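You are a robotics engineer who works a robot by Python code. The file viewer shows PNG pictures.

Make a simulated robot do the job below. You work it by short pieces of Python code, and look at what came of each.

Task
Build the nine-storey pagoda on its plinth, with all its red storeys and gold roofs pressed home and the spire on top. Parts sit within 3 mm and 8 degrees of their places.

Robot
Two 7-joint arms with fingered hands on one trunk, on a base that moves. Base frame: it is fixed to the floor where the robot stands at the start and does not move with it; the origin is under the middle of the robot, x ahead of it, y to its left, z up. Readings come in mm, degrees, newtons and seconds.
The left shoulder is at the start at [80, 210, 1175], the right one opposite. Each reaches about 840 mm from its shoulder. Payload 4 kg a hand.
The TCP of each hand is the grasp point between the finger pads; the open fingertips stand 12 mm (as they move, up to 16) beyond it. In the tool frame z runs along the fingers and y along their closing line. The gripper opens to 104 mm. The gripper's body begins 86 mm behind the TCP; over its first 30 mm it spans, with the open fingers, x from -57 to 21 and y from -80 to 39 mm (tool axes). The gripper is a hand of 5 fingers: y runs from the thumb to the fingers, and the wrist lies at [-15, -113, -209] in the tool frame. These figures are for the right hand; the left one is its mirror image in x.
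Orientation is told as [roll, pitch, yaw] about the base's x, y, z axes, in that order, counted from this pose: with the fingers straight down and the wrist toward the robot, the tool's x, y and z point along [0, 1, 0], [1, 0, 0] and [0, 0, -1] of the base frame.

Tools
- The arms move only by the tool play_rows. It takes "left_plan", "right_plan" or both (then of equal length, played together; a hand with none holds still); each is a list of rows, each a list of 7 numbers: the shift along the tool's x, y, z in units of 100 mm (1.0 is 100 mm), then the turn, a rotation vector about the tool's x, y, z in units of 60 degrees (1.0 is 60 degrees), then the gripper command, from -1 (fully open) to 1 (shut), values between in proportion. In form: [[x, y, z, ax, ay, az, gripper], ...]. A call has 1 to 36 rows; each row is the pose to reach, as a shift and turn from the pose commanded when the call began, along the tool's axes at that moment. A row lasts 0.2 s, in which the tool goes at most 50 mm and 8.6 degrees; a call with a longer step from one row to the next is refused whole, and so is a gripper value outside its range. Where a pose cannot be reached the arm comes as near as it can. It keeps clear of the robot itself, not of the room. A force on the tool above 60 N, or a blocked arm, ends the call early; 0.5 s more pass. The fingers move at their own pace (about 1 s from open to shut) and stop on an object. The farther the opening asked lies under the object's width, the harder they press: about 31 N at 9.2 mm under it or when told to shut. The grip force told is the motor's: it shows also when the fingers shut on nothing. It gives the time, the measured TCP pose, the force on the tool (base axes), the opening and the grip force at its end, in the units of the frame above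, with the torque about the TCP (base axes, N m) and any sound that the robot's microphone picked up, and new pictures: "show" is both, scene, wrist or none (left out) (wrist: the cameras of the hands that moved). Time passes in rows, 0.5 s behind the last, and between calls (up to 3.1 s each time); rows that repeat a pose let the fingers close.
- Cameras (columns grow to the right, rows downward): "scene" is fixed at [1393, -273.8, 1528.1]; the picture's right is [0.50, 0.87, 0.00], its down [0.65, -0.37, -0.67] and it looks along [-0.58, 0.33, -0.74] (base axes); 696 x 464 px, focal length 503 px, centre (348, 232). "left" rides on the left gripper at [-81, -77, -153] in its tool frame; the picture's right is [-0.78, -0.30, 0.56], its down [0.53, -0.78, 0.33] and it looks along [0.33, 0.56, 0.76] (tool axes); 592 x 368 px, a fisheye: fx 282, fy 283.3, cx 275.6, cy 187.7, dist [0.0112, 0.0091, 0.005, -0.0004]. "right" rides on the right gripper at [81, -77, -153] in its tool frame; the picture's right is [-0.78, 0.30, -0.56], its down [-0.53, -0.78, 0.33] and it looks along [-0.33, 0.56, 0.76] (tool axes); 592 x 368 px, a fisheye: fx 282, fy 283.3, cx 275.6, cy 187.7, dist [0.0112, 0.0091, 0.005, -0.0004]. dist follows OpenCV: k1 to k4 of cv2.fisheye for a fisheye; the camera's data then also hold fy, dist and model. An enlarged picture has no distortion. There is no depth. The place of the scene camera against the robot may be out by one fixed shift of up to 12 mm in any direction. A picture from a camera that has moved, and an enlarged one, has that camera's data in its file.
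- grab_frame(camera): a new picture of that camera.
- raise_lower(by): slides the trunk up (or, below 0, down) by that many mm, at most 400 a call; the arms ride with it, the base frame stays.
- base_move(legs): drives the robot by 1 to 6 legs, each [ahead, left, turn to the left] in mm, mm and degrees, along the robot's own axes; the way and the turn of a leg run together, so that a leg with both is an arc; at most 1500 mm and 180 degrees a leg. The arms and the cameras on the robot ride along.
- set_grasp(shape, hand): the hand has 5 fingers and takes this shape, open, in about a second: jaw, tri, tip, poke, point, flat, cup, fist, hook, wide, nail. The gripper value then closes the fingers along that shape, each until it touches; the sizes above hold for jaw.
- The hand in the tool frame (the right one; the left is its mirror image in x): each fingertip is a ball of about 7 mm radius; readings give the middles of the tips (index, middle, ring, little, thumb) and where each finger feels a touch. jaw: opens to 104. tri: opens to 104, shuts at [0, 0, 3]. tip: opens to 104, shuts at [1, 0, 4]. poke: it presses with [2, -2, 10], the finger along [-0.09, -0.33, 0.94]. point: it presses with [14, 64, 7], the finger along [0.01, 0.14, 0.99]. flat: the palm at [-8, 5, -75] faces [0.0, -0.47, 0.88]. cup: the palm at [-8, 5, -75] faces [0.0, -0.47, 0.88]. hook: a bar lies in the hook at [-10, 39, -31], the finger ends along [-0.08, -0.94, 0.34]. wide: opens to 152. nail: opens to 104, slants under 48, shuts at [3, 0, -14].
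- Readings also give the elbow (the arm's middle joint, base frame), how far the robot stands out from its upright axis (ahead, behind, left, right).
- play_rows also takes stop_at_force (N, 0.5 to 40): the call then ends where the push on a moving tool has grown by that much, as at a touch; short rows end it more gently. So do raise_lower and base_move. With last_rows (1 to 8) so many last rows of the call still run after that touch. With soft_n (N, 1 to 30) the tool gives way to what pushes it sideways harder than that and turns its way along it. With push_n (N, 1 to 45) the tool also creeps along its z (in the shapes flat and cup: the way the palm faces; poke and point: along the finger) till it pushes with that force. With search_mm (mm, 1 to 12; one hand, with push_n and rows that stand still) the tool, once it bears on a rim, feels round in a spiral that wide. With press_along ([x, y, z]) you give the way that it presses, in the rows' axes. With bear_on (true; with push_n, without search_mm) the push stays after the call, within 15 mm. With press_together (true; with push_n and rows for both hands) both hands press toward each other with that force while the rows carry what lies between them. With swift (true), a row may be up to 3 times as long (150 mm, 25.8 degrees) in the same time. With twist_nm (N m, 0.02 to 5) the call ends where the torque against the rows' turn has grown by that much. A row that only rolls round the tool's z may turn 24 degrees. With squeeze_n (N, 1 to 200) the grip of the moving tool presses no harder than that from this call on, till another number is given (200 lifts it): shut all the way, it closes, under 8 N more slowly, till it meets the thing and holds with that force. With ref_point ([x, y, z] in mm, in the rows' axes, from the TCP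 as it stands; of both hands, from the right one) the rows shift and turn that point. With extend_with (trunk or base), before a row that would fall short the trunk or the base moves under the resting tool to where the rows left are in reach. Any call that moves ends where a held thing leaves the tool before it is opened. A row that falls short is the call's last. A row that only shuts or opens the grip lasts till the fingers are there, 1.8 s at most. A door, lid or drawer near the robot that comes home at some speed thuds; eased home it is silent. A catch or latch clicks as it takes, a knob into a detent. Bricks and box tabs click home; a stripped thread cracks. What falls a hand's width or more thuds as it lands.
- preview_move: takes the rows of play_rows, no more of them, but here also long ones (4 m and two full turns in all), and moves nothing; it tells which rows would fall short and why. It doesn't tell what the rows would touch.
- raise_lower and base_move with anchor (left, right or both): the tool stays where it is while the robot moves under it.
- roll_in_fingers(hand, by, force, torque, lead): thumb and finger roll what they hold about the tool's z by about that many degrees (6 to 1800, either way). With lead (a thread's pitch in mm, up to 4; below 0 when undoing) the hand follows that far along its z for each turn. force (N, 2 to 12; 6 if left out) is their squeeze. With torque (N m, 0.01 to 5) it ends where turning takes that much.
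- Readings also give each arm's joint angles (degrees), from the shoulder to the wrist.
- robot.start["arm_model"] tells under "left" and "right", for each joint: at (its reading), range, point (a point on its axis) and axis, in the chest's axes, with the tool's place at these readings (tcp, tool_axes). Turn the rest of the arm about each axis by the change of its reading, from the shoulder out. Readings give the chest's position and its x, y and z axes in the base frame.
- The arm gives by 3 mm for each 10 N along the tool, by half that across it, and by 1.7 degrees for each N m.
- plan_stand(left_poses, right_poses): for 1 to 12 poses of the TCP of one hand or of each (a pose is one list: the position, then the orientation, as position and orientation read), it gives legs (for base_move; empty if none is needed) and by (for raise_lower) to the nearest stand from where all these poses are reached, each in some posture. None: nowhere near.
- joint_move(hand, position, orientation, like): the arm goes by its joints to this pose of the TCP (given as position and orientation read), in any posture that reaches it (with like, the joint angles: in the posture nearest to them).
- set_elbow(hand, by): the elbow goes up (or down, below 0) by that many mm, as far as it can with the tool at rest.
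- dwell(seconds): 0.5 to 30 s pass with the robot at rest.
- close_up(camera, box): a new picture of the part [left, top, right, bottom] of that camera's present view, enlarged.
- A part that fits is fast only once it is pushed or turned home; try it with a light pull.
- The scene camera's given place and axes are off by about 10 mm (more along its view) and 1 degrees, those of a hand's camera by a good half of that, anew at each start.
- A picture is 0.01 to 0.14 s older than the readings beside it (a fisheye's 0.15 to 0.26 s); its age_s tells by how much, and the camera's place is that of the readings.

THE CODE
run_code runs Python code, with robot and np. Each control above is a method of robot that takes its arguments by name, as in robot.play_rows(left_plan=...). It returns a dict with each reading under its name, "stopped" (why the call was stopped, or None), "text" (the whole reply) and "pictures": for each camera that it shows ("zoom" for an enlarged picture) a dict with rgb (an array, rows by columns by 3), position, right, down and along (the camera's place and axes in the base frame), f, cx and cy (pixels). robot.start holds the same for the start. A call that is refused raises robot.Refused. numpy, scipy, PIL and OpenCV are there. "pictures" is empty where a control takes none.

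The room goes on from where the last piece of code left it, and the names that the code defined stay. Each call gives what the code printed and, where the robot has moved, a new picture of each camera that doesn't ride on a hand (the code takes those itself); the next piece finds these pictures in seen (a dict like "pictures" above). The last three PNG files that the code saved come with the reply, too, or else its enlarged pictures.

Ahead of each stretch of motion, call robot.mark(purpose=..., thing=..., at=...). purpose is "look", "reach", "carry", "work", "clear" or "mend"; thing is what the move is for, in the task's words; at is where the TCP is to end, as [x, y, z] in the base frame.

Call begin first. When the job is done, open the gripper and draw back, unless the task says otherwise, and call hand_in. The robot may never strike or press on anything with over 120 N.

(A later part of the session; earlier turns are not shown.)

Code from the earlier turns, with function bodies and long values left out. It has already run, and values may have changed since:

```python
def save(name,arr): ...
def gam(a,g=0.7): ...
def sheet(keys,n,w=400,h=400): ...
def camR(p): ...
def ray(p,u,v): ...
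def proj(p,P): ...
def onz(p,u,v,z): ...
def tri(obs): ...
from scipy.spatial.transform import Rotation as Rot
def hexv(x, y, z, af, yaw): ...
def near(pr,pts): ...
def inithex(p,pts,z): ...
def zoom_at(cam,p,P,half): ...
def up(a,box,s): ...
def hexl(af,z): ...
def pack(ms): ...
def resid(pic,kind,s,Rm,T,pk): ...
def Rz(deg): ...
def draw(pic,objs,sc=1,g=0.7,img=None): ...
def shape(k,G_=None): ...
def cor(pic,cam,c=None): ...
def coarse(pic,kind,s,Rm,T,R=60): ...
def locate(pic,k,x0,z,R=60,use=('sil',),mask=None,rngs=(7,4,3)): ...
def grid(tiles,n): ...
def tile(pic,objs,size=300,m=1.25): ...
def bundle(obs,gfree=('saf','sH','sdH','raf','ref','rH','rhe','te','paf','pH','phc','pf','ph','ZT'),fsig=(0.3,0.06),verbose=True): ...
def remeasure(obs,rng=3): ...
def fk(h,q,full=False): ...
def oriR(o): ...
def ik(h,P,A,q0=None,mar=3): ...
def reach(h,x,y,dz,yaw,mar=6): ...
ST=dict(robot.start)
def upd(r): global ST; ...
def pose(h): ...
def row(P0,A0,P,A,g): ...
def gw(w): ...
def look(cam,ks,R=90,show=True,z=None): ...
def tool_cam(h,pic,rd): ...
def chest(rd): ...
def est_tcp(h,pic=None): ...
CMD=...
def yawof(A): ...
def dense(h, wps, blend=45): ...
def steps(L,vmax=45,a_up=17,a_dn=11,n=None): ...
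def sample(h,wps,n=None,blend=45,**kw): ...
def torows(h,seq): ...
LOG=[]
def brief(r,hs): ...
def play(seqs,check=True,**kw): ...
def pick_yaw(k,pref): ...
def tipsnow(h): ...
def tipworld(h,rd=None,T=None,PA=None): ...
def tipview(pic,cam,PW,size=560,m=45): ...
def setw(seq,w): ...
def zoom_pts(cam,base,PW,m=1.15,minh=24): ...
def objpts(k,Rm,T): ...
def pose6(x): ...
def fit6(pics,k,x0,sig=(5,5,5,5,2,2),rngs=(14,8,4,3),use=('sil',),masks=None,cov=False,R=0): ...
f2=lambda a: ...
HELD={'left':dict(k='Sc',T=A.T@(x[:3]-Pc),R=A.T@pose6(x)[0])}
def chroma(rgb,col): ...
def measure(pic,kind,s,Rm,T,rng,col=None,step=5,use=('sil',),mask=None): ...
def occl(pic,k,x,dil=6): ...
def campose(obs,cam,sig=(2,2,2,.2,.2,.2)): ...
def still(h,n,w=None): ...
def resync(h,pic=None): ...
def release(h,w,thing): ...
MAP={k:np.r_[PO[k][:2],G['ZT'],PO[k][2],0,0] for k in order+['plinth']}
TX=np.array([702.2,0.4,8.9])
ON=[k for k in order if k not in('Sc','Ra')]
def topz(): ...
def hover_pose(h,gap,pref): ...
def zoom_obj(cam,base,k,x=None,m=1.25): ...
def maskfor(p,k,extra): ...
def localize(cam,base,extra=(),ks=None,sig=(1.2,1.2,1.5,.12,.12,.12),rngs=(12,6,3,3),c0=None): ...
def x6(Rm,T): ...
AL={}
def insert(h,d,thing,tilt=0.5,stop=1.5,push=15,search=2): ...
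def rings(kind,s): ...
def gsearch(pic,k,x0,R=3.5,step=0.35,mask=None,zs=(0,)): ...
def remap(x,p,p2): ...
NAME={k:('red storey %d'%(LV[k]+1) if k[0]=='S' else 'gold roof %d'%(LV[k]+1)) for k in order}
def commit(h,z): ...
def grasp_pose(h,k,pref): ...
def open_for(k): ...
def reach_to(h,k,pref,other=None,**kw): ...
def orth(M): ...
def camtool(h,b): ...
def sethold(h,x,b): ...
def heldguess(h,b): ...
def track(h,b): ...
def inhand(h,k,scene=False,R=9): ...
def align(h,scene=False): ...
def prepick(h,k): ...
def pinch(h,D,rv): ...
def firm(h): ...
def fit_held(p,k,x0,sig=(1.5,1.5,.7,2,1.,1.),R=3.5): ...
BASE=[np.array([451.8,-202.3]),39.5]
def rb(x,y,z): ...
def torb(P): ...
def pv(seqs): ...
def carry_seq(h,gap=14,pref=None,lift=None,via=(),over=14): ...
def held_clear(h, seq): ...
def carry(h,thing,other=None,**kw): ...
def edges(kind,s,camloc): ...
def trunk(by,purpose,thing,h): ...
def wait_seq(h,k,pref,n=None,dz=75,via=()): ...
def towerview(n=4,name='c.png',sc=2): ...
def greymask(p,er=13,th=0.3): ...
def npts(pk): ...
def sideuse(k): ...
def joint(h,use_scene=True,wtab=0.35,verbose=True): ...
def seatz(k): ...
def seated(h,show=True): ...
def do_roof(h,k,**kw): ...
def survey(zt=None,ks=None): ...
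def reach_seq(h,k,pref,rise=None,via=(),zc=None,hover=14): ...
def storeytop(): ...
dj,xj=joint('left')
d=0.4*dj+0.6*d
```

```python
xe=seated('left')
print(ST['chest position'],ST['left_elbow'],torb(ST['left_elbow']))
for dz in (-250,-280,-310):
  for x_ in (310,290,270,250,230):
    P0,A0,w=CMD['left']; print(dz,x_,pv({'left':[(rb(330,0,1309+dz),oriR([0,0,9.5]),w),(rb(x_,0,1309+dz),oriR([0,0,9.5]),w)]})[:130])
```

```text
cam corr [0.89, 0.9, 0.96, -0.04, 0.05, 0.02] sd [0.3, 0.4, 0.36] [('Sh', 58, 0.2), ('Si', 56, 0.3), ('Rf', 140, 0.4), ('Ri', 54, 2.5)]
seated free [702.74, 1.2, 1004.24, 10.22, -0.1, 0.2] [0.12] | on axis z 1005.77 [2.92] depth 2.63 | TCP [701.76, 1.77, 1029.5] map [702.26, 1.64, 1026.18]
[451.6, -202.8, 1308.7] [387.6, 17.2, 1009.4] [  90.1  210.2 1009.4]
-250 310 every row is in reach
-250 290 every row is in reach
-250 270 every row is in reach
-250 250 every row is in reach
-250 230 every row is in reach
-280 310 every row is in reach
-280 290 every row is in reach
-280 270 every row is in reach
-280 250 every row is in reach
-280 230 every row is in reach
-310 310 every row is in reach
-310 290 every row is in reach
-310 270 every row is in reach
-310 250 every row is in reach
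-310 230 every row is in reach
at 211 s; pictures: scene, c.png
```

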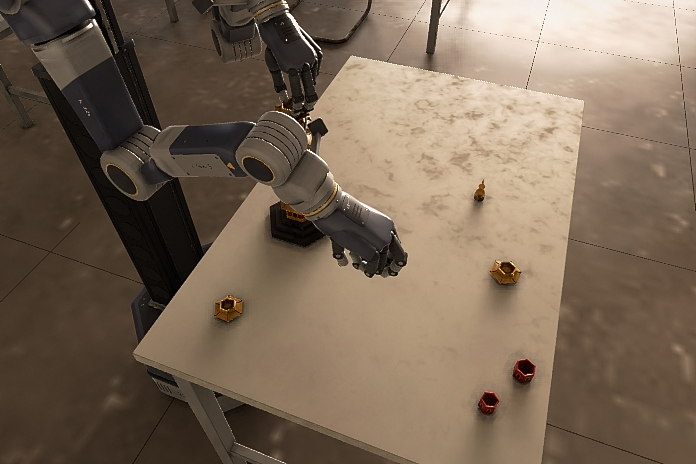

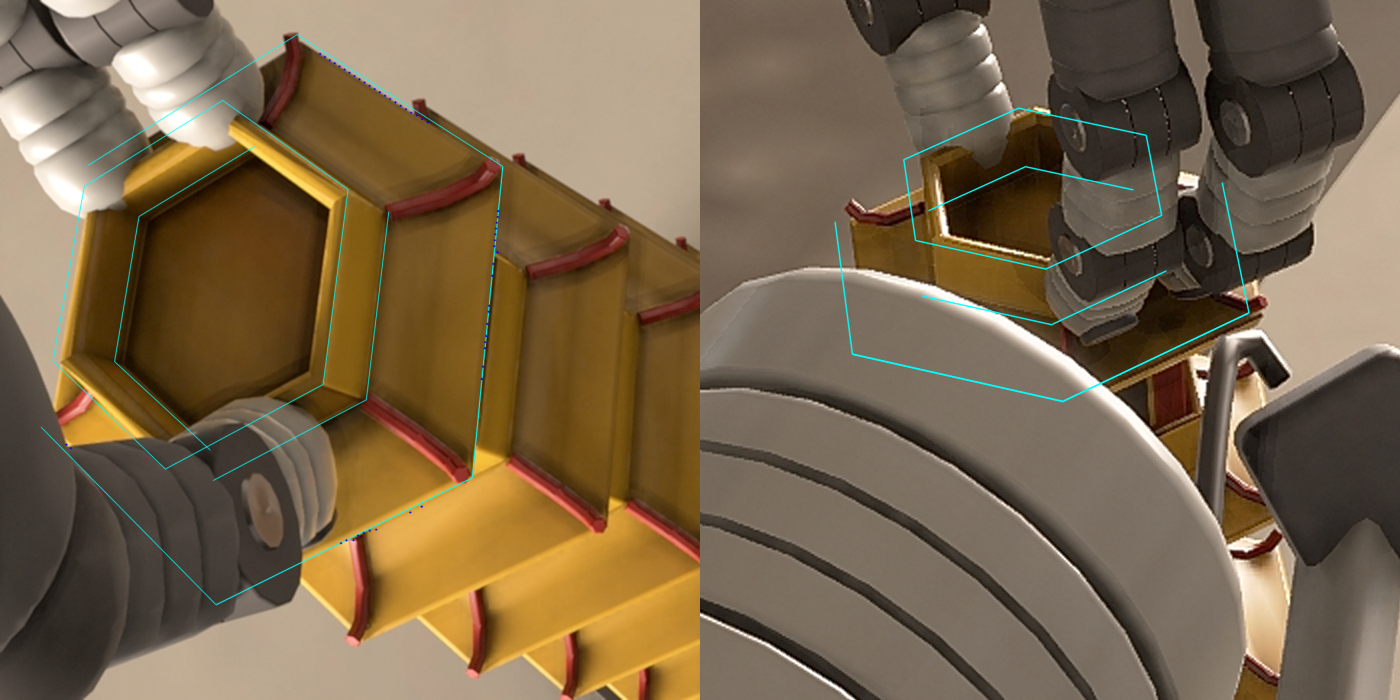

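```python
commit('left',xe[2])
release('left',50,NAME['Rb'])
fw=np.r_[Rz(39.5)[:2,0],0]*72
Pl,Al=grasp_pose('left','Re',30); Pr,Ar=grasp_pose('right','Sh',40); print(torb(Pl),yawof(Al),torb(Pr),yawof(Ar))
P,A,w=CMD['left']
sl=sample('left',[([P[0],P[1],P[2]+42],oriR([0,0,yawof(A)]),0),(rb(430,15,1065),Al,0),(Pl-fw+[0,0,180+18],Al,0)]); sl=[(p,a,50 if i<4 else 44) for i,(p,a,_) in enumerate(sl)]
sr=setw(sample('right',[(Pr-fw+[0,0,180+18],Ar,0)],n=len(sl)),48)
print(pv({'left':sl,'right':sr}))
robot.mark(purpose='reach',thing='red storey 8 and gold roof 8',at=Pr.tolist())
r=play({'left':sl,'right':sr}); print(torb(ST['left_elbow']),torb(ST['right_elbow']))
```

```text
t 213.4 stopped None []
  left [702.1, 1.7, 1029.8] [-0.4, -0.7, 10.4] cmd [ 702.3    1.6 1026.2] F [0.0, 0.5, 0.3] T [-0.01, 0.03, 0.02] w 50.0 gf 0.1 tips [[-9.6, 30.1, 3.7], [8.9, 32.3, 3.9], [-0.3, -33.8, 2.6]] q [-28.1, 5.8, -15.7, 130.2, -7.5, -98.8, 11.5] elb [387.6, 17.1, 1010.8]
  | left_mean force: [-0.2, -0.31, 0.79]
  | right_mean force: [0.05, -0.12, 0.25]
  | left joints allow a turn about the tool's z of: [240.0, -40.0]
[762.7   4.5 751.3] 28.467911573958887 [ 826.4 -201.5  755. ] 39.17142373158714
every row is in reach
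t 217.0 stopped None []
  left [982.5, 240.8, 952.3] [0.2, 0.0, 28.1] cmd [981.9 240.5 949.3] F [-1.0, -0.2, -0.6] T [0.0, 0.01, 0.03] w 43.7 gf 0.1 tips [[-8.8, 28.7, 3.8], [9.4, 28.9, 3.9], [0.5, -30.2, 2.9]] q [-16.8, 54.4, -5.2, 40.4, -2.3, -58.1, 10.5] elb [593.3, 102.3, 1117.8]
  right [1161.6, 122.3, 951.4] [0.3, 0.0, 39.5] cmd [1162.   122.1  953. ] F [0.2, -0.1, -0.2] T [-0.02, -0.01, 0.06] w 47.8 gf 0.1 tips [[8.7, 30.5, 3.8], [-9.1, 30.9, 4.2], [-0.3, -33.6, 3.6]] q [0.3, 63.1, 1.0, 24.6, -0.2, -50.4, -0.8] elb [848.4, -153.0, 1158.7]
  | left joints allow a turn about the tool's z of: [50.0, -50.0]
  | right joints allow a turn about the tool's z of: [40.0, -20.0]
[ 302.9  145.  1117.8] [ 337.4 -214.2 1158.7]
at 217 s; pictures: scene
```

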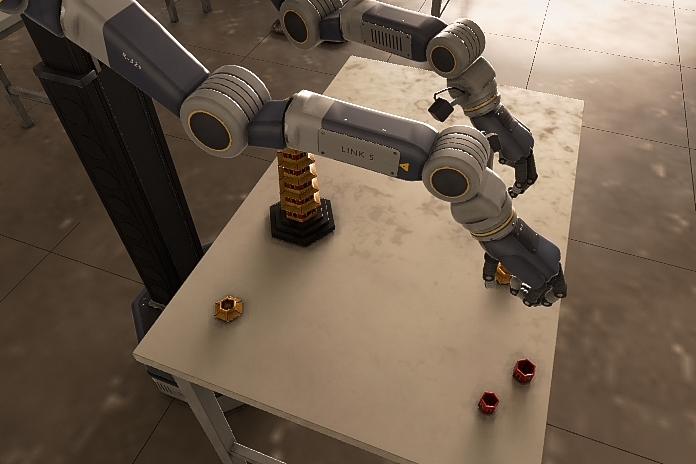

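```python
old={h:(np.array(ST[h+'_position']),) for h in CMD}; xy0=np.array(ST['robot x, y, heading'])
r=upd(robot.base_move(legs=[[72.,0.,0.]])); brief(r,['left','right']); xy1=np.array(r['robot x, y, heading']); print(xy0,xy1,r['chest position'],r['chest axes'])
dth=xy1[2]-xy0[2]
for h in CMD:
    CMD[h][0]=np.r_[xy1[:2]+Rz(dth)[:2,:2]@(CMD[h][0][:2]-xy0[:2]),CMD[h][0][2]]; CMD[h][1]=Rz(dth)@CMD[h][1]; print(h,CMD[h][0],est_tcp(h).round(1).tolist())
BASE[0]=BASE[0]+xy1[:2]-xy0[:2]; BASE[1]+=dth
el=np.array(r['left_elbow']); print('tower',torb(np.r_[TX[:2],0]),'elbow dist',np.hypot(*(el[:2]-TX[:2])))
if np.hypot(*(el[:2]-TX[:2]))>140 and not r['stopped']: r=trunk(-180,'reach','red storey 8 and gold roof 8','right')
```

```text
t 218.8 stopped None []
  left [1040.4, 286.6, 952.0] [0.1, 0.1, 28.3] cmd [981.9 240.5 949.3] F [0.2, 0.0, -0.3] T [0.01, 0.03, 0.0] w 43.7 gf 0.0 tips [[-8.8, 28.7, 3.8], [9.4, 28.9, 3.9], [0.5, -30.2, 2.9]] q [-16.8, 54.3, -5.2, 40.7, -2.3, -58.2, 10.5] elb [647.1, 147.1, 1119.4]
  right [1216.9, 168.9, 951.3] [0.3, 0.0, 39.5] cmd [1162.   122.1  953. ] F [0.6, -0.6, 0.0] T [-0.03, 0.01, 0.01] w 47.8 gf 0.1 tips [[8.7, 30.5, 3.8], [-9.1, 30.9, 4.2], [-0.3, -33.6, 3.6]] q [0.3, 63.0, 1.0, 24.8, -0.3, -50.5, -0.8] elb [901.5, -107.4, 1155.6]
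[ 448.8 -202.    39.7] [ 507.3 -163.6   39.4] [511.4, -154.8, 1309.1] [[0.7716, 0.6361, -0.0044], [-0.6361, 0.7716, 0.0005], [0.0037, 0.0024, 1.0]]
left [1042.7  276.1  949.3] [[1040.4, 286.6, 952.0], [1038.6, 285.5, 953.0]]
right [1222.2  156.7  953. ] [[1216.9, 168.9, 951.3], [1217.2, 168.0, 953.2]]
tower [253.    5.8   0. ] elbow dist 156.83616451571368
t 221.5 stopped None []
  left [1038.2, 286.1, 772.1] [0.2, 0.2, 28.2] cmd [1042.7  276.1  769.3] F [0.3, 0.4, 0.7] T [0.02, 0.02, -0.01] w 43.7 gf 0.1 tips [[-8.8, 28.7, 3.8], [9.4, 28.9, 3.9], [0.5, -30.2, 2.9]] q [-16.8, 54.5, -5.0, 40.1, -2.4, -57.9, 10.4] elb [648.7, 145.9, 941.5]
  right [1218.3, 166.8, 772.1] [0.3, 0.0, 39.5] cmd [1222.2  156.7  773. ] F [0.4, -0.9, 0.1] T [0.01, 0.04, 0.0] w 47.8 gf 0.0 tips [[8.7, 30.5, 3.8], [-9.1, 30.9, 4.2], [-0.3, -33.6, 3.6]] q [0.3, 63.3, 1.0, 23.9, -0.3, -49.9, -0.8] elb [901.1, -104.8, 978.6]
chest [508.8, -156.3, 1130.7] [-504.0, 336.0]
at 222 s; pictures: scene
```

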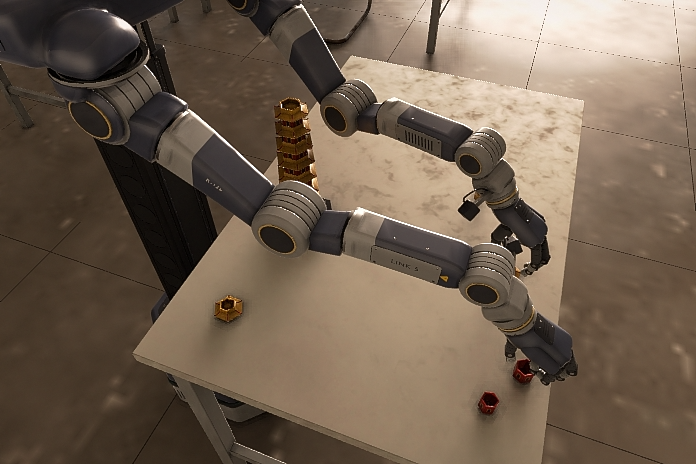

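```python
ON=[k for k in ON if k not in('Sh','Re')]
def prepick(h,k,name='b.png'):
    b=robot.grab_frame(camera=h)['pictures'][h]; Pc,A=camtool(h,b)
    z=zoom_pts(h,b,objpts(k,*pose6(MAP[k])),m=1.6); p=cor(z,h)
    x1,info=gsearch(p,k,MAP[k],R=8,step=0.5)
    x,pks,st=fit6([p],k,x1,sig=(5,5,1.2,3,.15,.15),rngs=(8,5,3,3)); off=x[:3]-MAP[k][:3]
    Pg,Ag=grasp_pose(h,k,yawof(CMD[h][1])); Ag=Rz(x[3]-MAP[k][3])@Ag; D=Pg+off-Pc
    print(k,f2(x),st,'seen off map',f2(off),'to go',f2(D),*track(h,b),'tips',[ST[h+'_fingertips'][i] for i in (0,1,4)])
    save(name,tile(p,[(*shape(k),*pose6(x),pks[0])],500,m=1.6)); return D,Rot.from_matrix(Ag@A.T).as_rotvec()
Dr,rvr=prepick('right','Sh','a.png'); Dl,rvl=prepick('left','Re','b.png'); print(np.degrees(rvr),np.degrees(rvl))
```

```text
Sh [1214.06, 165.25, 727.16, -20.8, -0.13, 0.03] {'n': [144], 'med': [0.37], 'sd': [0.14, 0.05, 0.24, 0.32, 0.13, 0.15]} seen off map [-2.38, -1.66, 0.79] to go [-1.15, -2.96, -17.4] Pc-CMD [-5.86, 12.43, 0.18] rot [0.02, 0.12, 0.49] tips [[8.7, 30.5, 3.8], [-9.1, 30.9, 4.2], [-0.3, -33.6, 3.6]]
Re [1036.62, 284.92, 725.45, 28.35, -0.01, 0.05] {'n': [126], 'med': [0.18], 'sd': [0.08, 0.17, 0.34, 0.32, 0.14, 0.14]} seen off map [-0.84, -1.39, -0.93] to go [-1.99, -1.04, -19.93] Pc-CMD [-4.1, 9.84, 1.0] rot [0.1, 0.23, 0.06] tips [[-8.8, 28.7, 3.8], [9.4, 28.9, 3.9], [0.5, -30.2, 2.9]]
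[-0.  -0.1 -0.2] [-0.1 -0.2  0.1]
at 222 s; pictures: a.png, b.png
```

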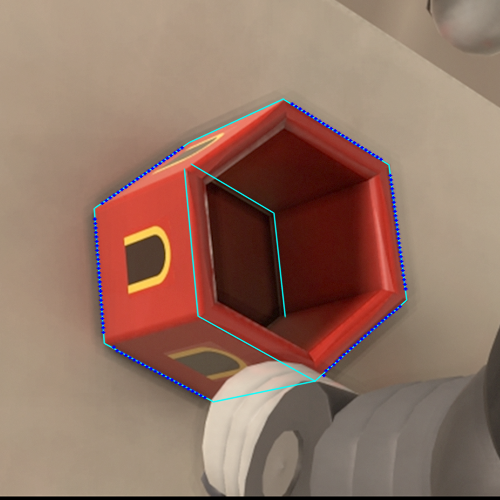

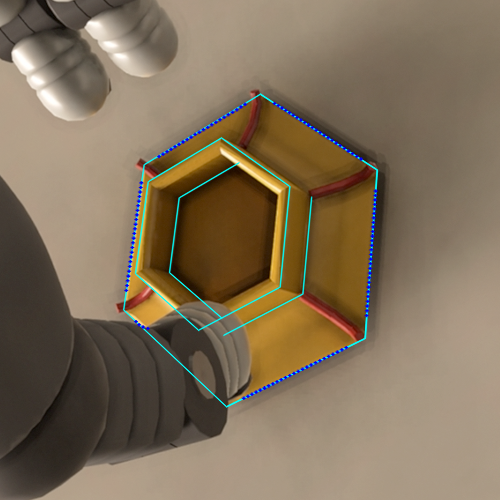

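```python
BASE[0]=np.array([509.5,-155.8]); BASE[1]=39.5
for h,k,D in (('right','Sh',Dr),('left','Re',Dl)):
    b=robot.grab_frame(camera=h)['pictures'][h]; Pc,A=camtool(h,b); CMD[h][0]=grasp_pose(h,k,yawof(A))[0]-D; CMD[h][1]=orth(A+pose(h)[1]); print(h,CMD[h][0])
Dl[2]=-19.5
def pinch_seq(h,D,rv):
    P,A,w=CMD[h]; seq=[]
    for fl,fz in ((.6,.35),(1,.75),(1,.95),(1,1),(1,1)): seq.append((P+D*[fl,fl,fz],Rot.from_rotvec(rv*fl).as_matrix()@A,w))
    return seq+[(seq[-1][0],seq[-1][1],0)]
robot.mark(purpose='reach',thing='red storey 8 and gold roof 8',at=(CMD['right'][0]+Dr).tolist())
r=play({'right':pinch_seq('right',Dr,rvr),'left':pinch_seq('left',Dl,rvl)},squeeze_n=20)
x=inhand('right','Sh'); import shutil; shutil.copy('b.png','a.png'); x=inhand('left','Re'); print(firm('right'),firm('left'))
```

```text
right [1218.8  170.8  772.4]
left [1039.5  287.3  771.2]
t 224.0 stopped None []
  right [1218.0, 166.3, 754.1] [0.3, 0.0, 39.5] cmd [1217.6  167.9  755. ] F [-0.1, -1.4, -0.5] T [0.01, 0.0, -0.03] w 25.7 gf 17.5 tips [[8.6, 17.3, 4.6], [-9.0, 17.8, 4.1], [0.7, -22.0, 3.2]] q [0.5, 62.4, 1.0, 22.2, -0.1, -47.4, -1.1] elb [902.3, -110.2, 977.5]
  left [1036.3, 284.4, 751.4] [0.2, 0.1, 28.2] cmd [1037.5  286.3  751.7] F [1.2, -0.5, -0.1] T [0.0, -0.03, -0.01] w 25.5 gf 20.0 tips [[-7.7, 20.1, 4.0], [9.2, 19.8, 4.4], [-0.9, -21.1, 3.4]] q [-16.9, 53.2, -5.0, 38.5, -2.6, -55.0, 10.7] elb [642.6, 145.9, 936.2]
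  | left_mean force: [0.01, 0.32, 0.04]
  | left_touch: [[-7.9, 15.8, 4.1], [9.0, 14.3, 4.5], -, -, [0.5, -15.7, 2.5]]
  | right_mean force: [0.01, 0.06, 0.0]
  | right_touch: [[9.5, 13.0, 4.1], [-5.8, 12.8, 3.2], -, -, [0.2, -16.6, 3.5]]
  | left joints allow a turn about the tool's z of: [50.0, -50.0]
  | right joints allow a turn about the tool's z of: [30.0, -20.0]
in hand Sh [1213.16, 164.28, 727.09, -19.41, -1.18, 0.98] {'n': [152], 'med': [0.32], 'sd': [0.15, 0.05, 0.33, 0.33, 0.22, 0.73]} moved [-3.28, -2.63, 0.72, 1.42, -1.18, 0.98] ([-2.5, -2.5, 0.0], np.float64(1.17))
 tool T [0.73, -2.45, 27.83] Pc-CMD [-2.05, -2.6, -0.05] rot [-0.09, 0.06, 0.05]
in hand Re [1038.3, 285.95, 726.61, 28.74, -0.67, 0.25] {'n': [82], 'med': [0.12], 'sd': [0.24, 0.33, 0.72, 0.38, 0.52, 0.67]} moved [0.84, -0.36, 0.24, 0.27, -0.67, 0.25] ([1.0, 0.0, 0.0], np.float64(1.08))
 tool T [-0.09, 1.42, 24.48] Pc-CMD [-0.37, -1.04, -0.61] rot [0.22, 0.18, -0.04]
True True
at 224 s; pictures: scene, a.png, b.png
```

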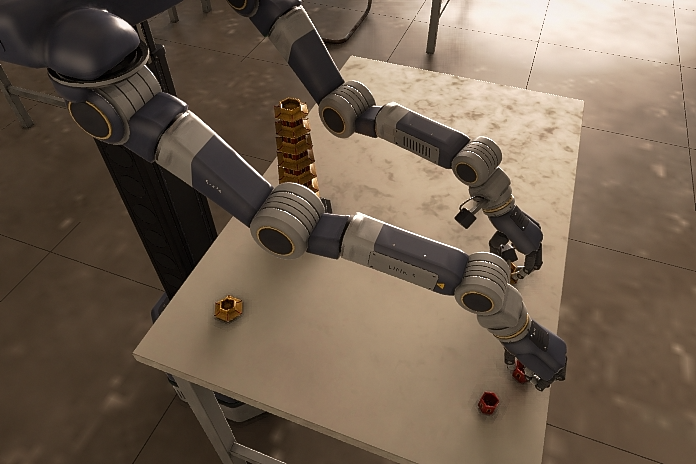

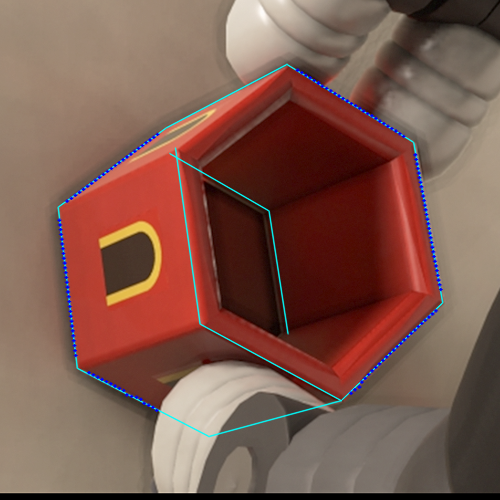

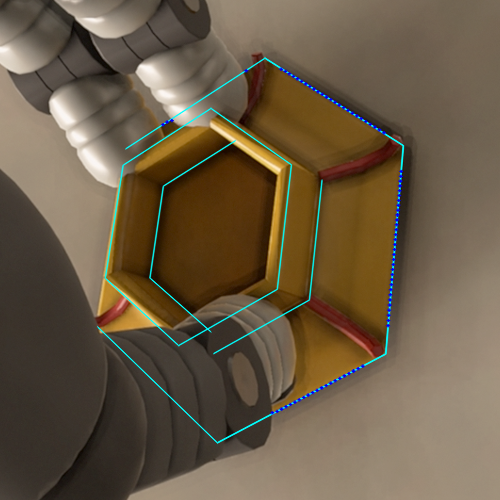

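```python
sv=survey(ks=['Rd','Ri','Rb'])
MAP['Rb'][[0,1,3]]=[702.7,0.45,float(np.clip(sv['Rb'][3],9,11.5))]; TX[2]=(MAP['Rb'][3]*2+8.9)/3
r=trunk(250,'carry',NAME['Sh'],'right')
sl=lambda n: {'left':setw(sample('left',[(rb(470,215,1060),oriR([0,0,15]),0)],n=n-2),0)}
seq,hov=carry_seq('right',lift=0,via=[rb(420,-100,1075)]); print(pv({'right':seq,**sl(len(seq))}),held_clear('right',seq),hov)
r=carry('right',NAME['Sh'],lift=0,via=[rb(420,-100,1075)],other=sl)
```

```text
Rd [703.55, 0.29, 934.67, 10.61] toward cam 1.23 right 0.4 [97] [0.07] 0.62
Ri [703.61, 0.22, 969.94, 9.87] toward cam 1.32 right 0.36 [80] [0.2] 0.79
Rb [703.68, 0.3, 1004.4, 10.08] toward cam 1.35 right 0.45 [94] [0.48] 0.87
t 227.7 stopped None []
  left [1036.1, 284.9, 1001.9] [0.2, 0.1, 28.2] cmd [1037.5  286.3 1001.7] F [-0.1, 0.0, 0.1] T [-0.02, -0.02, -0.01] w 24.4 gf 19.5 tips [[-7.5, 19.1, 3.8], [9.1, 18.7, 4.6], [-0.9, -21.1, 3.4]] q [-16.7, 53.3, -5.6, 39.1, -2.2, -55.6, 10.8] elb [645.7, 144.2, 1183.2]
  right [1215.5, 165.1, 1002.7] [0.3, 0.0, 39.5] cmd [1217.6  167.9 1005. ] F [-1.0, 0.9, -0.5] T [0.02, -0.02, -0.01] w 21.2 gf 20.3 tips [[8.6, 17.3, 4.6], [-9.2, 15.9, 3.0], [-1.0, -20.8, 4.0]] q [0.5, 62.1, 1.1, 23.3, -0.2, -48.2, -1.1] elb [899.9, -107.9, 1220.9]
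  | left_touch: [[-7.9, 14.7, 4.3], [9.5, 15.4, 4.4], -, -, [-0.3, -17.1, 2.8]]
  | right_touch: [[8.8, 12.8, 3.9], [-5.1, 14.7, 5.0], -, -, [0.0, -16.5, 2.8]]
chest [510.8, -155.7, 1377.1] [-754.0, 86.0]
every row is in reach 14.0 [ 704.3    2.5 1066.3]
hover [ 704.3    2.5 1066.3] clear 14.0
t 232.3 stopped None []
  right [702.2, 1.0, 1064.4] [0.1, 0.1, 68.3] cmd [ 704.3    2.5 1066.3] F [0.4, 0.6, -0.8] T [-0.04, -0.03, 0.0] w 20.7 gf 19.5 tips [[8.6, 17.3, 4.6], [-8.0, 16.2, 4.1], [-1.0, -20.8, 4.0]] q [-28.8, -12.7, -28.1, 135.1, -21.1, -89.1, 19.5] elb [677.2, -350.5, 1087.9]
  left [734.2, 307.5, 1059.7] [-0.2, 0.0, 15.1] cmd [ 735.4  309.1 1060. ] F [0.4, 0.0, -0.1] T [-0.01, 0.05, 0.01] w 24.4 gf 20.1 tips [[-7.5, 19.1, 3.8], [8.5, 19.4, 4.0], [-0.9, -21.1, 3.4]] q [9.5, 16.0, 3.5, 108.0, 20.7, -93.0, -30.6] elb [474.9, 105.0, 1087.9]
  | left_touch: [[-8.4, 15.2, 4.4], [7.5, 15.7, 3.7], -, -, [0.2, -16.6, 2.5]]
  | right_touch: [[9.0, 13.1, 3.8], [-4.9, 14.4, 5.3], -, -, [0.2, -16.6, 3.2]]
  | left joints allow a turn about the tool's z of: [180.0, -130.0]
  | right joints allow a turn about the tool's z of: [30.0, -80.0]
at 232 s; pictures: scene, 940_zoom.png, 941_zoom.png, 942_zoom.png
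```

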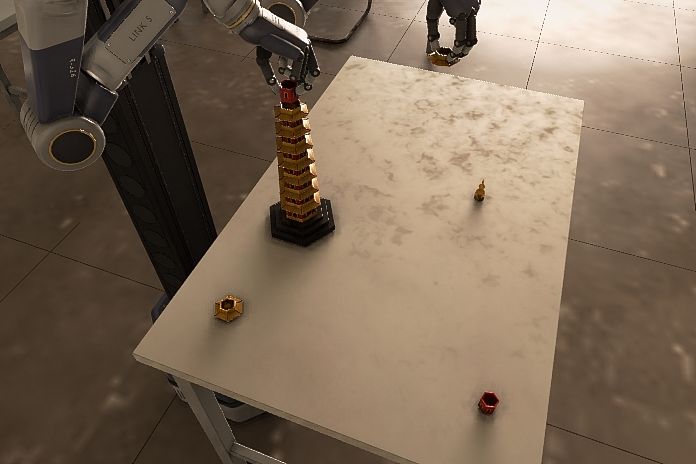

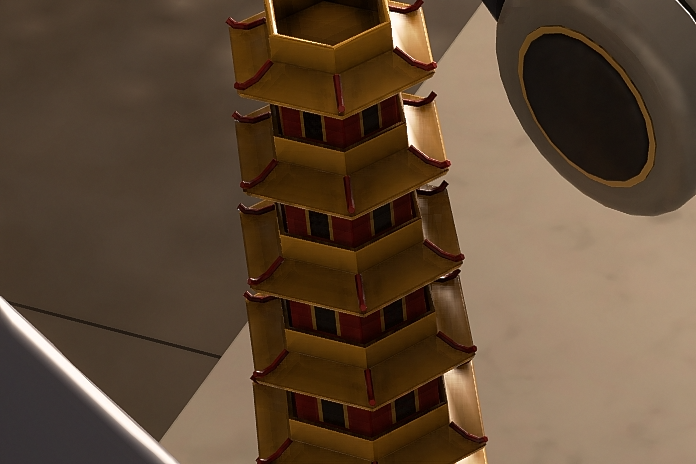

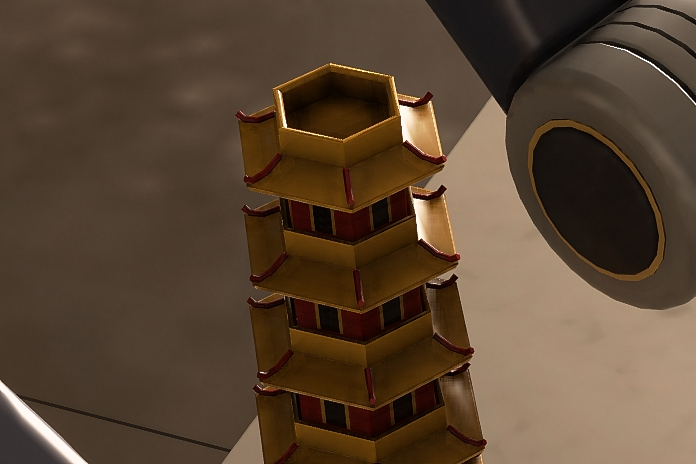

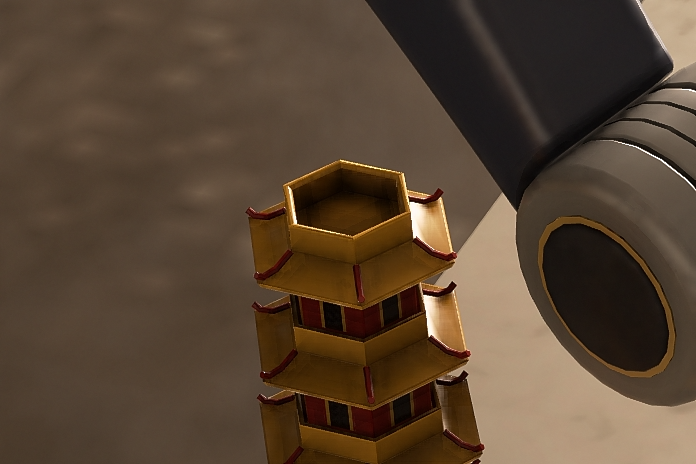

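```python
d=align('right'); dj,xj=joint('right')
```

```text
held [701.23, 0.43, 1036.97, 16.31, -2.28, 2.18] {'n': [137], 'med': [0.27], 'sd': [0.16, 0.11, 0.27, 0.42, 0.31, 0.27], 'search': ([-0.7, 2.1, 0.0], np.float64(1.08))} slip [-0.95, 2.21, 0.1, 6.67, -0.65, 2.04]
cam corr [0.37, 0.24, -0.97, 0.0, -0.01, -0.0] sd [0.47, 0.45, 0.45] [('Ri', 35, 0.2), ('Rb', 78, 0.2)]
by map: dx,dy,gap,dyaw [1.59, 0.63, 13.37, -6.62] tilt [-2.28, 2.17] Pc-CMD [-0.54, -2.15, -1.62] rot [-0.16, -0.06, -0.04]
 scene search ([0.3, 0.3, 0.0], np.float64(1.14))
joint True dx,dy,gap,dyaw [1.57, 0.31, 13.24, -7.32] tilt [-1.4, 1.35] sd [0.15, 0.13, 0.16, 0.6] c [0.46, -0.2, -0.63, 0.11, 0.07, -0.02] sh [0.95, 1.8] {'held': (140, 0.45), 'hRg': (97, 2.41), 'hRd': (123, 0.82), 'hRi': (128, 0.52), 'hRb': (164, 0.36), 'Sheld': (59, 0.39), 'SRi': (81, 0.29), 'SRb': (98, 0.45)}
at 232 s; pictures: a.png
```

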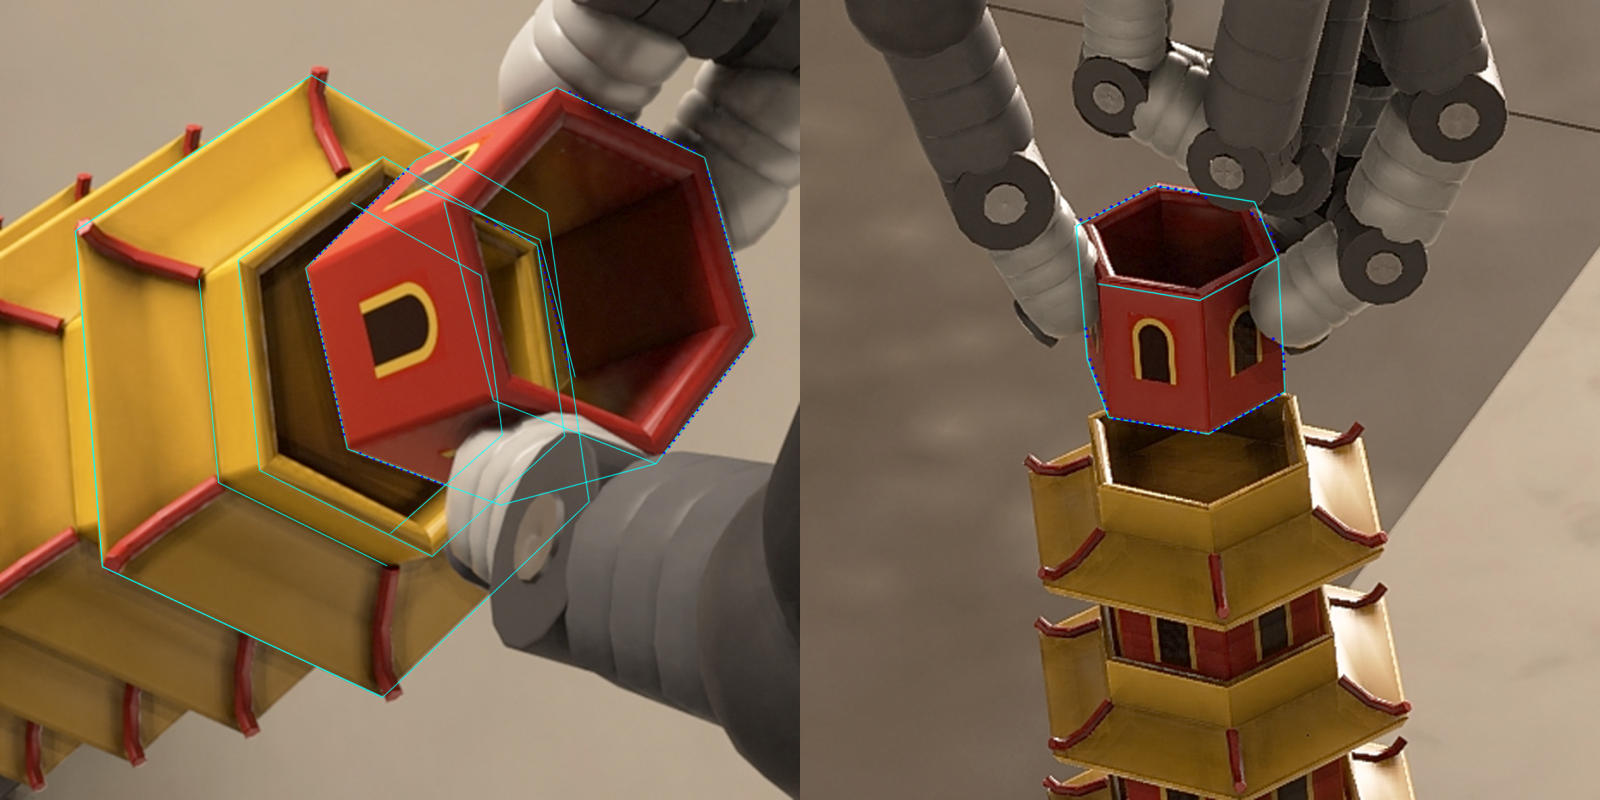

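```python
def approach(h,d,thing,tilt=0.5,stop=1.5,prof=((.55,.3),(1,.7),(1,.93),(1,1))):
    P,A,w=CMD[h]; x=AL['x']; Hd=HELD[h]
    Rd=Rot.from_rotvec(np.radians([-x[4]*tilt,-x[5]*tilt,0])).as_matrix()@Rz(d[3])
    C=P+A@Hd['T']; D=np.array([d[0],d[1],-(d[2]-stop)]); seq=[]
    for fl,fz in prof:
        Ri=Rot.from_rotvec(Rot.from_matrix(Rd).as_rotvec()*fl).as_matrix()
        seq.append((C+D*[fl,fl,fz]+Ri@(P-C),Ri@A,0))
    robot.mark(purpose='carry',thing=thing,at=seq[-1][0].tolist())
    return play({h:seq},stop_at_force=5)
AL['x']=xj; d=0.6*dj+0.4*d
r=approach('right',d,NAME['Sh'],tilt=0.7,stop=5)
```

```text
t 233.2 stopped None []
  right [704.2, -1.2, 1057.2] [-0.5, -1.5, 61.4] cmd [ 705.4    2.1 1058. ] F [-0.3, 0.3, -0.1] T [0.01, -0.05, 0.0] w 20.7 gf 20.3 tips [[8.6, 17.3, 4.6], [-9.6, 16.0, 4.3], [0.9, -21.3, 3.3]] q [-30.4, -14.6, -30.9, 133.3, -29.6, -87.5, 28.8] elb [680.4, -362.0, 1092.4]
  | left_touch: [[-8.7, 15.2, 4.1], [8.1, 15.0, 4.1], -, -, [-0.6, -16.4, 3.2]]
  | right_touch: [[7.6, 13.0, 4.1], [-5.0, 13.1, 5.4], -, -, [0.7, -15.8, 2.9]]
  | right joints allow a turn about the tool's z of: [30.0, -90.0]
at 233 s; pictures: scene
```

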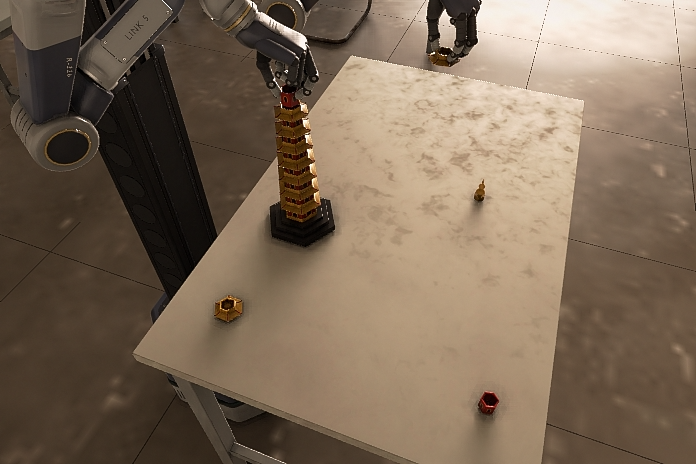

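```python
d=align('right'); dj,xj=joint('right')
```

```text
held [701.43, 1.72, 1029.78, 9.44, -0.86, 1.59] {'n': [139], 'med': [0.16], 'sd': [0.17, 0.1, 0.26, 0.42, 0.29, 0.27], 'search': ([0.0, 0.0, 0.0], np.float64(1.47))} slip [-0.08, 0.04, -0.05, 0.14, 0.07, 0.33]
cam corr [2.28, 0.33, -0.84, 0.02, -0.08, 0.04] sd [0.46, 0.43, 0.44] [('Ri', 37, 0.3), ('Rb', 76, 0.2)]
by map: dx,dy,gap,dyaw [-0.41, -0.28, 7.27, 0.25] tilt [-0.9, 1.5] Pc-CMD [-1.94, -1.38, -0.45] rot [-0.09, -0.27, -0.01]
 scene search ([1.2, -0.6, 0.0], np.float64(1.07))
joint True dx,dy,gap,dyaw [-0.36, -0.21, 6.08, 0.22] tilt [-0.61, 1.12] sd [0.13, 0.13, 0.16, 0.57] c [1.8, 1.07, 0.32, -0.03, -0.02, -0.05] sh [0.3, 1.89] {'held': (139, 0.45), 'hRg': (120, 1.13), 'hRd': (124, 1.47), 'hRi': (121, 1.14), 'hRb': (149, 1.3), 'Sheld': (58, 0.32), 'SRi': (98, 0.24), 'SRb': (98, 0.59)}
at 233 s; pictures: a.png
```

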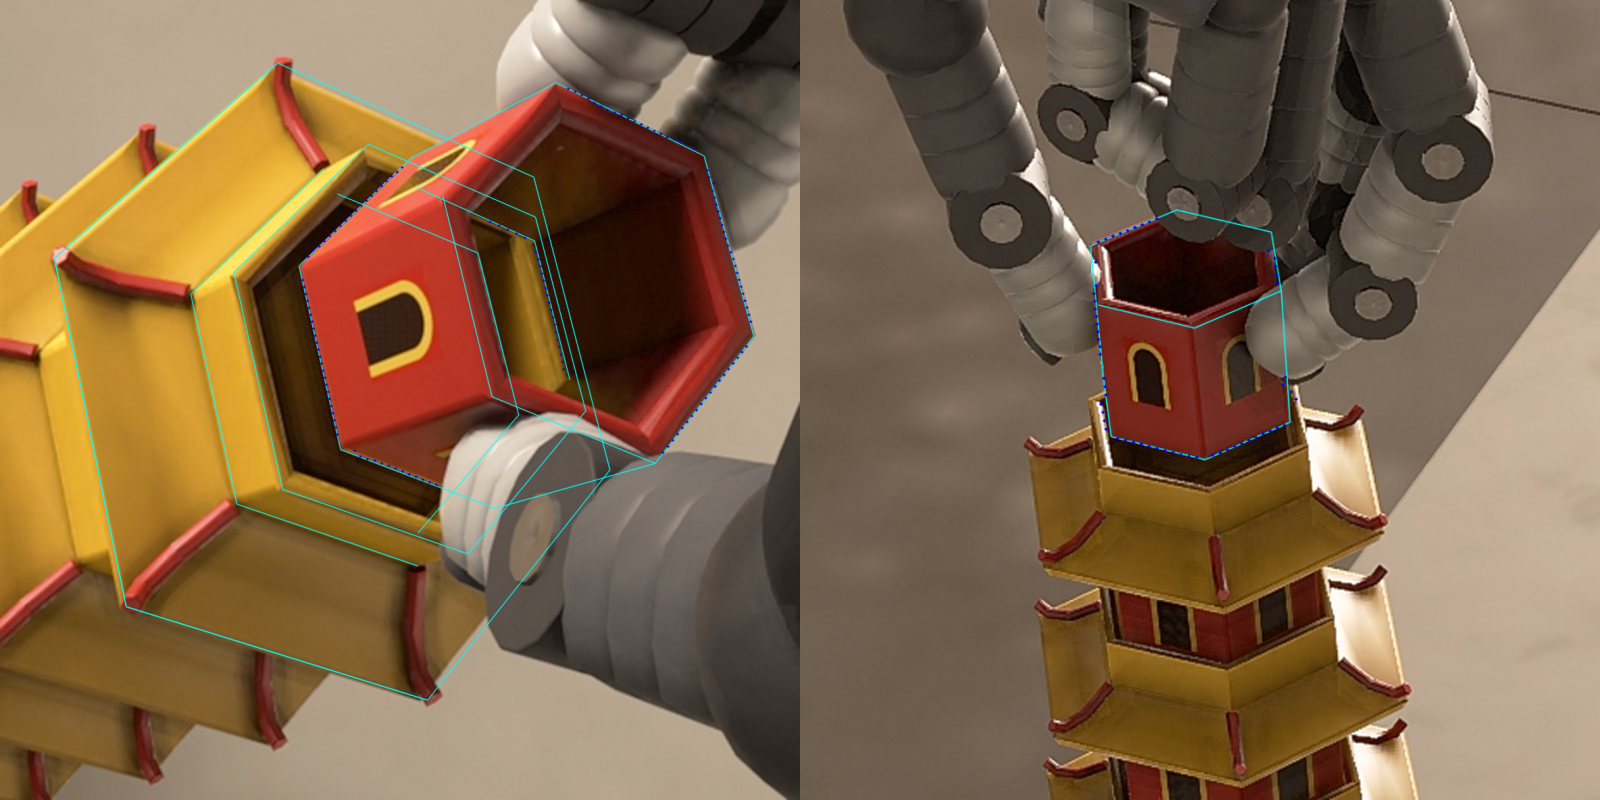

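```python
def press(h,thing,push=15,search=2):
    robot.mark(purpose='work',thing=thing,at=(CMD[h][0]-[0,0,1.5+(4 if HELD[h]['k'][0]=='R' else 8)]).tolist())
    z0=ST[h+'_position'][2]
    r=upd(robot.play_rows(**{h+'_plan':still(h,1)},push_n=push,search_mm=search)); LOG.append(r['text']); brief(r,[h]); print('sank',round(z0-r[h+'_position'][2],1)); return r
AL['x']=xj; d=dj
r=approach('right',d,NAME['Sh'],tilt=0,stop=1.7,prof=((1,.65),(1,1)))
if not r['stopped']: r=press('right',NAME['Sh'])
```

```text
t 234.1 stopped None []
  right [704.0, -0.1, 1052.1] [-0.5, -1.5, 61.4] cmd [ 705.     1.9 1053.7] F [-0.1, -0.5, -0.2] T [0.01, 0.0, 0.0] w 20.7 gf 19.9 tips [[8.6, 17.3, 4.6], [-9.6, 16.0, 4.3], [0.9, -21.3, 3.3]] q [-30.4, -15.5, -30.6, 132.8, -29.7, -86.1, 28.9] elb [674.9, -362.8, 1093.5]
  | left_touch: [[-8.4, 15.2, 4.0], [7.9, 15.5, 4.5], -, -, [0.0, -16.4, 2.8]]
  | right_touch: [[7.9, 13.0, 3.5], [-5.2, 14.2, 6.2], -, -, [1.3, -15.6, 2.4]]
  | right joints allow a turn about the tool's z of: [30.0, -90.0]
t 236.2 stopped stopped in row 1 (right hand): it sank and bears again, or is held from two sides; the commanded pose is now the measured one [('heard', 'snap')]
  right [704.8, 1.3, 1043.0] [-0.4, -1.9, 61.3] cmd [ 705.     1.9 1053.7] F [-1.0, -1.0, 4.1] T [-0.05, 0.03, 0.01] w 20.7 gf 19.7 tips [[8.6, 17.3, 4.6], [-8.0, 16.4, 4.0], [-1.2, -20.5, 2.5]] q [-30.3, -17.2, -29.7, 131.7, -29.7, -82.8, 29.2] elb [674.8, -372.3, 1096.3]
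  | left_mean force: [-0.11, -0.08, -0.13]
  | left_touch: [[-7.5, 15.1, 4.1], [8.1, 14.4, 4.6], -, -, [-0.9, -17.1, 2.7]]
  | right_mean force: [0.01, -0.07, 5.76]
  | right_touch: [[8.3, 13.0, 4.5], [-4.9, 12.4, 5.9], -, -, [0.4, -15.9, 3.5]]
  | right joints allow a turn about the tool's z of: [40.0, -100.0]
  | the right tool went since the first touch: [0.9, 0.9, -0.3]
  | heard: snap
  | stopped in row 1 (right hand): it sank and bears again, or is held from two sides; the commanded pose is now the measured one
sank 9.1
at 236 s; pictures: scene
```

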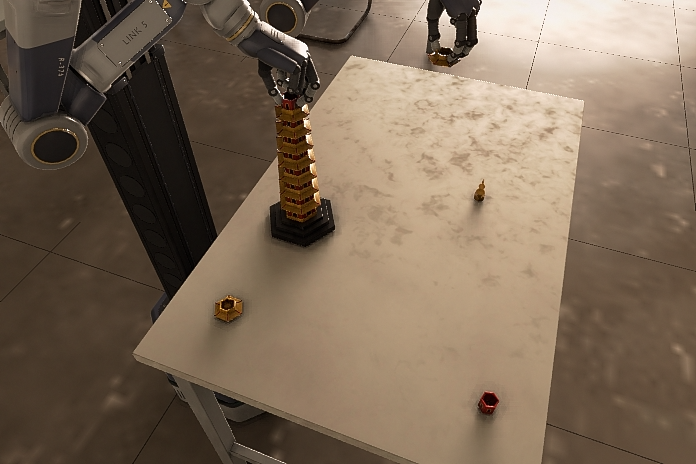

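```python
xe=seated('right')
```

```text
cam corr [0.57, 1.42, -1.31, 0.0, -0.06, -0.06] sd [0.68, 0.63, 0.65] [('Ri', 46, 0.8), ('Rb', 69, 0.4)]
seated free [702.13, 0.25, 1017.92, 9.69, -0.11, 0.08] [0.33] | on axis z 1017.3 [0.52] depth 7.18 | TCP [704.02, 1.09, 1043.79] map [704.08, -0.66, 1044.25]
at 236 s; pictures: c.png
```

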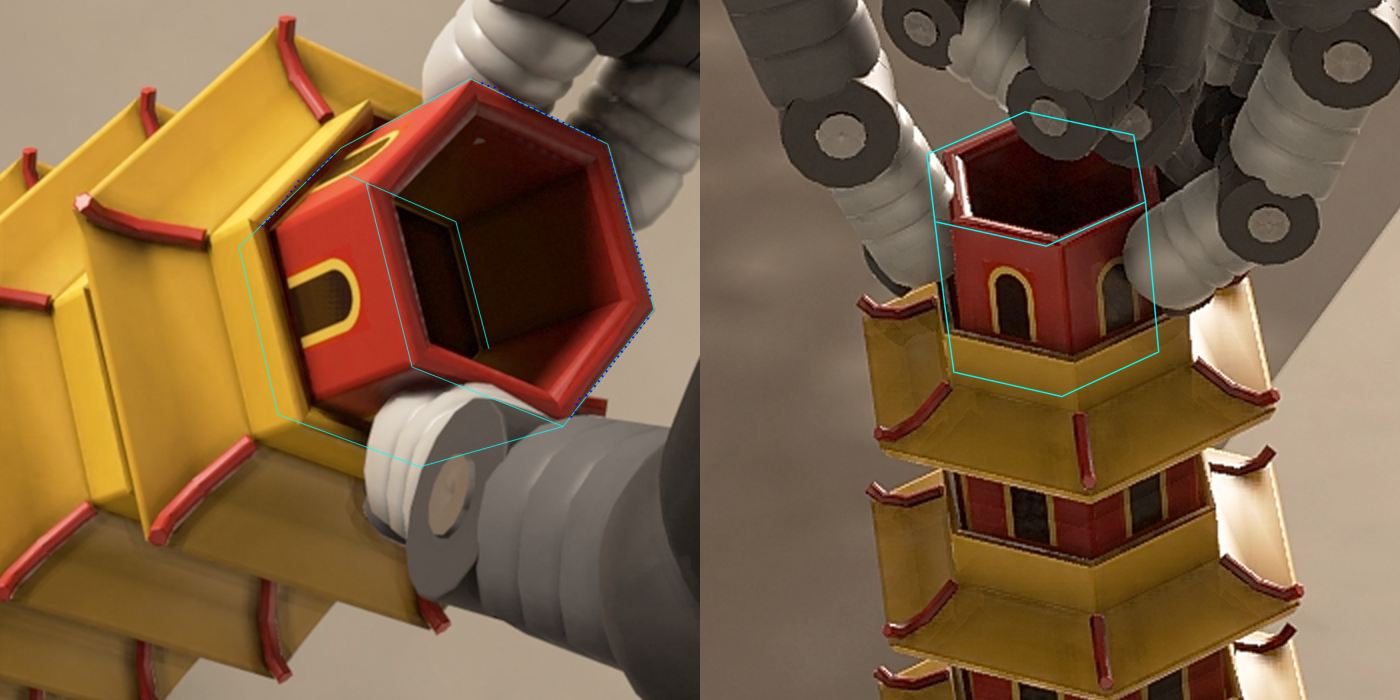

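```python
commit('right',xe[2])
def rehold(h):
    k=HELD[h]['k']; b=robot.grab_frame(camera=h)['pictures'][h]; x0=heldguess(h,b)
    z=zoom_pts(h,b,objpts(k,*pose6(x0)),m=1.4); p=cor(z,h); x,pks,st=fit_held(p,k,x0,sig=(2,2,.7,5,1.5,1.5)); print('rehold',f2(x-x0),st,*track(h,b)); sethold(h,x,b)
    save('b.png',tile(p,[(*shape(k),*pose6(x),pks[0])],500,m=1.3))
rehold('left')
release('right',44,NAME['Sh'])
P,A,w=CMD['right']; Ap=oriR([0,0,35])
sr=setw(sample('right',[([P[0],P[1],P[2]+40],oriR([0,0,yawof(A)]),0),(rb(330,-125,1075),oriR([0,0,52]),0),(rb(470,-275,900),Ap,0)]),44)
seq,hov=carry_seq('left',lift=0,via=[rb(340,85,1094)]); seq=[tuple(CMD['left'])]*4+seq
print(len(sr),len(seq),pv({'left':seq,'right':sr}),held_clear('left',seq),hov)
robot.mark(purpose='carry',thing=NAME['Re'],at=(hov-[0,0,18]).tolist())
r=play({'left':seq,'right':sr})
```

```text
rehold [-0.53, -0.21, 0.05, -0.51, 0.02, 0.22] {'n': [160], 'med': [0.05], 'sd': [0.24, 0.2, 0.57, 0.27, 0.51, 0.58], 'search': ([-0.7, -0.35, 0.0], np.float64(1.42))} Pc-CMD [-1.59, -1.88, -1.59] rot [-0.1, 0.01, 0.09]
t 238.5 stopped None []
  right [705.0, 1.0, 1042.8] [-0.2, -1.9, 61.4] cmd [ 704.1   -0.7 1044.3] F [0.1, 0.0, 0.0] T [-0.02, 0.02, -0.04] w 44.0 gf 0.0 tips [[9.5, 28.8, 3.9], [-8.6, 29.2, 4.1], [-0.1, -30.3, 3.7]] q [-30.3, -17.4, -29.6, 131.7, -29.8, -82.5, 29.1] elb [671.1, -372.9, 1099.8]
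  | left_mean force: [-0.24, 0.0, -0.19]
  | left_touch: [[-8.6, 15.2, 4.9], [7.4, 14.7, 4.1], -, -, [-0.4, -16.3, 2.5]]
  | right_mean force: [-0.31, -0.13, 0.71]
  | right joints allow a turn about the tool's z of: [30.0, -100.0]
13 15 every row is in reach 14.0 [ 701.8    0.5 1080.5]
t 241.9 stopped None []
  left [701.5, -1.4, 1080.6] [0.2, 0.1, 9.9] cmd [ 701.8    0.5 1080.5] F [-0.3, 0.1, -0.3] T [0.02, 0.0, -0.02] w 24.4 gf 19.9 tips [[-7.5, 19.1, 3.8], [8.5, 19.4, 4.0], [-0.9, -21.1, 3.4]] q [-27.3, -7.8, -32.2, 136.2, -21.0, -95.3, 20.0] elb [376.8, 52.1, 1084.9]
  right [1047.2, -66.1, 897.2] [0.4, 0.0, 35.2] cmd [1047.1  -69.   900. ] F [-0.3, -0.1, 0.4] T [-0.01, 0.0, -0.04] w 43.9 gf 0.1 tips [[9.5, 28.8, 3.9], [-8.6, 29.2, 4.1], [-0.1, -30.3, 3.7]] q [3.8, 2.0, 10.9, 89.5, 7.5, -55.0, -12.6] elb [689.4, -273.3, 1078.7]
  | left_touch: [[-7.5, 14.6, 3.9], [8.1, 14.9, 4.1], -, -, [0.6, -17.1, 2.4]]
  | left joints allow a turn about the tool's z of: [80.0, -30.0]
  | right joints allow a turn about the tool's z of: [180.0, -170.0]
at 242 s; pictures: scene, b.png
```

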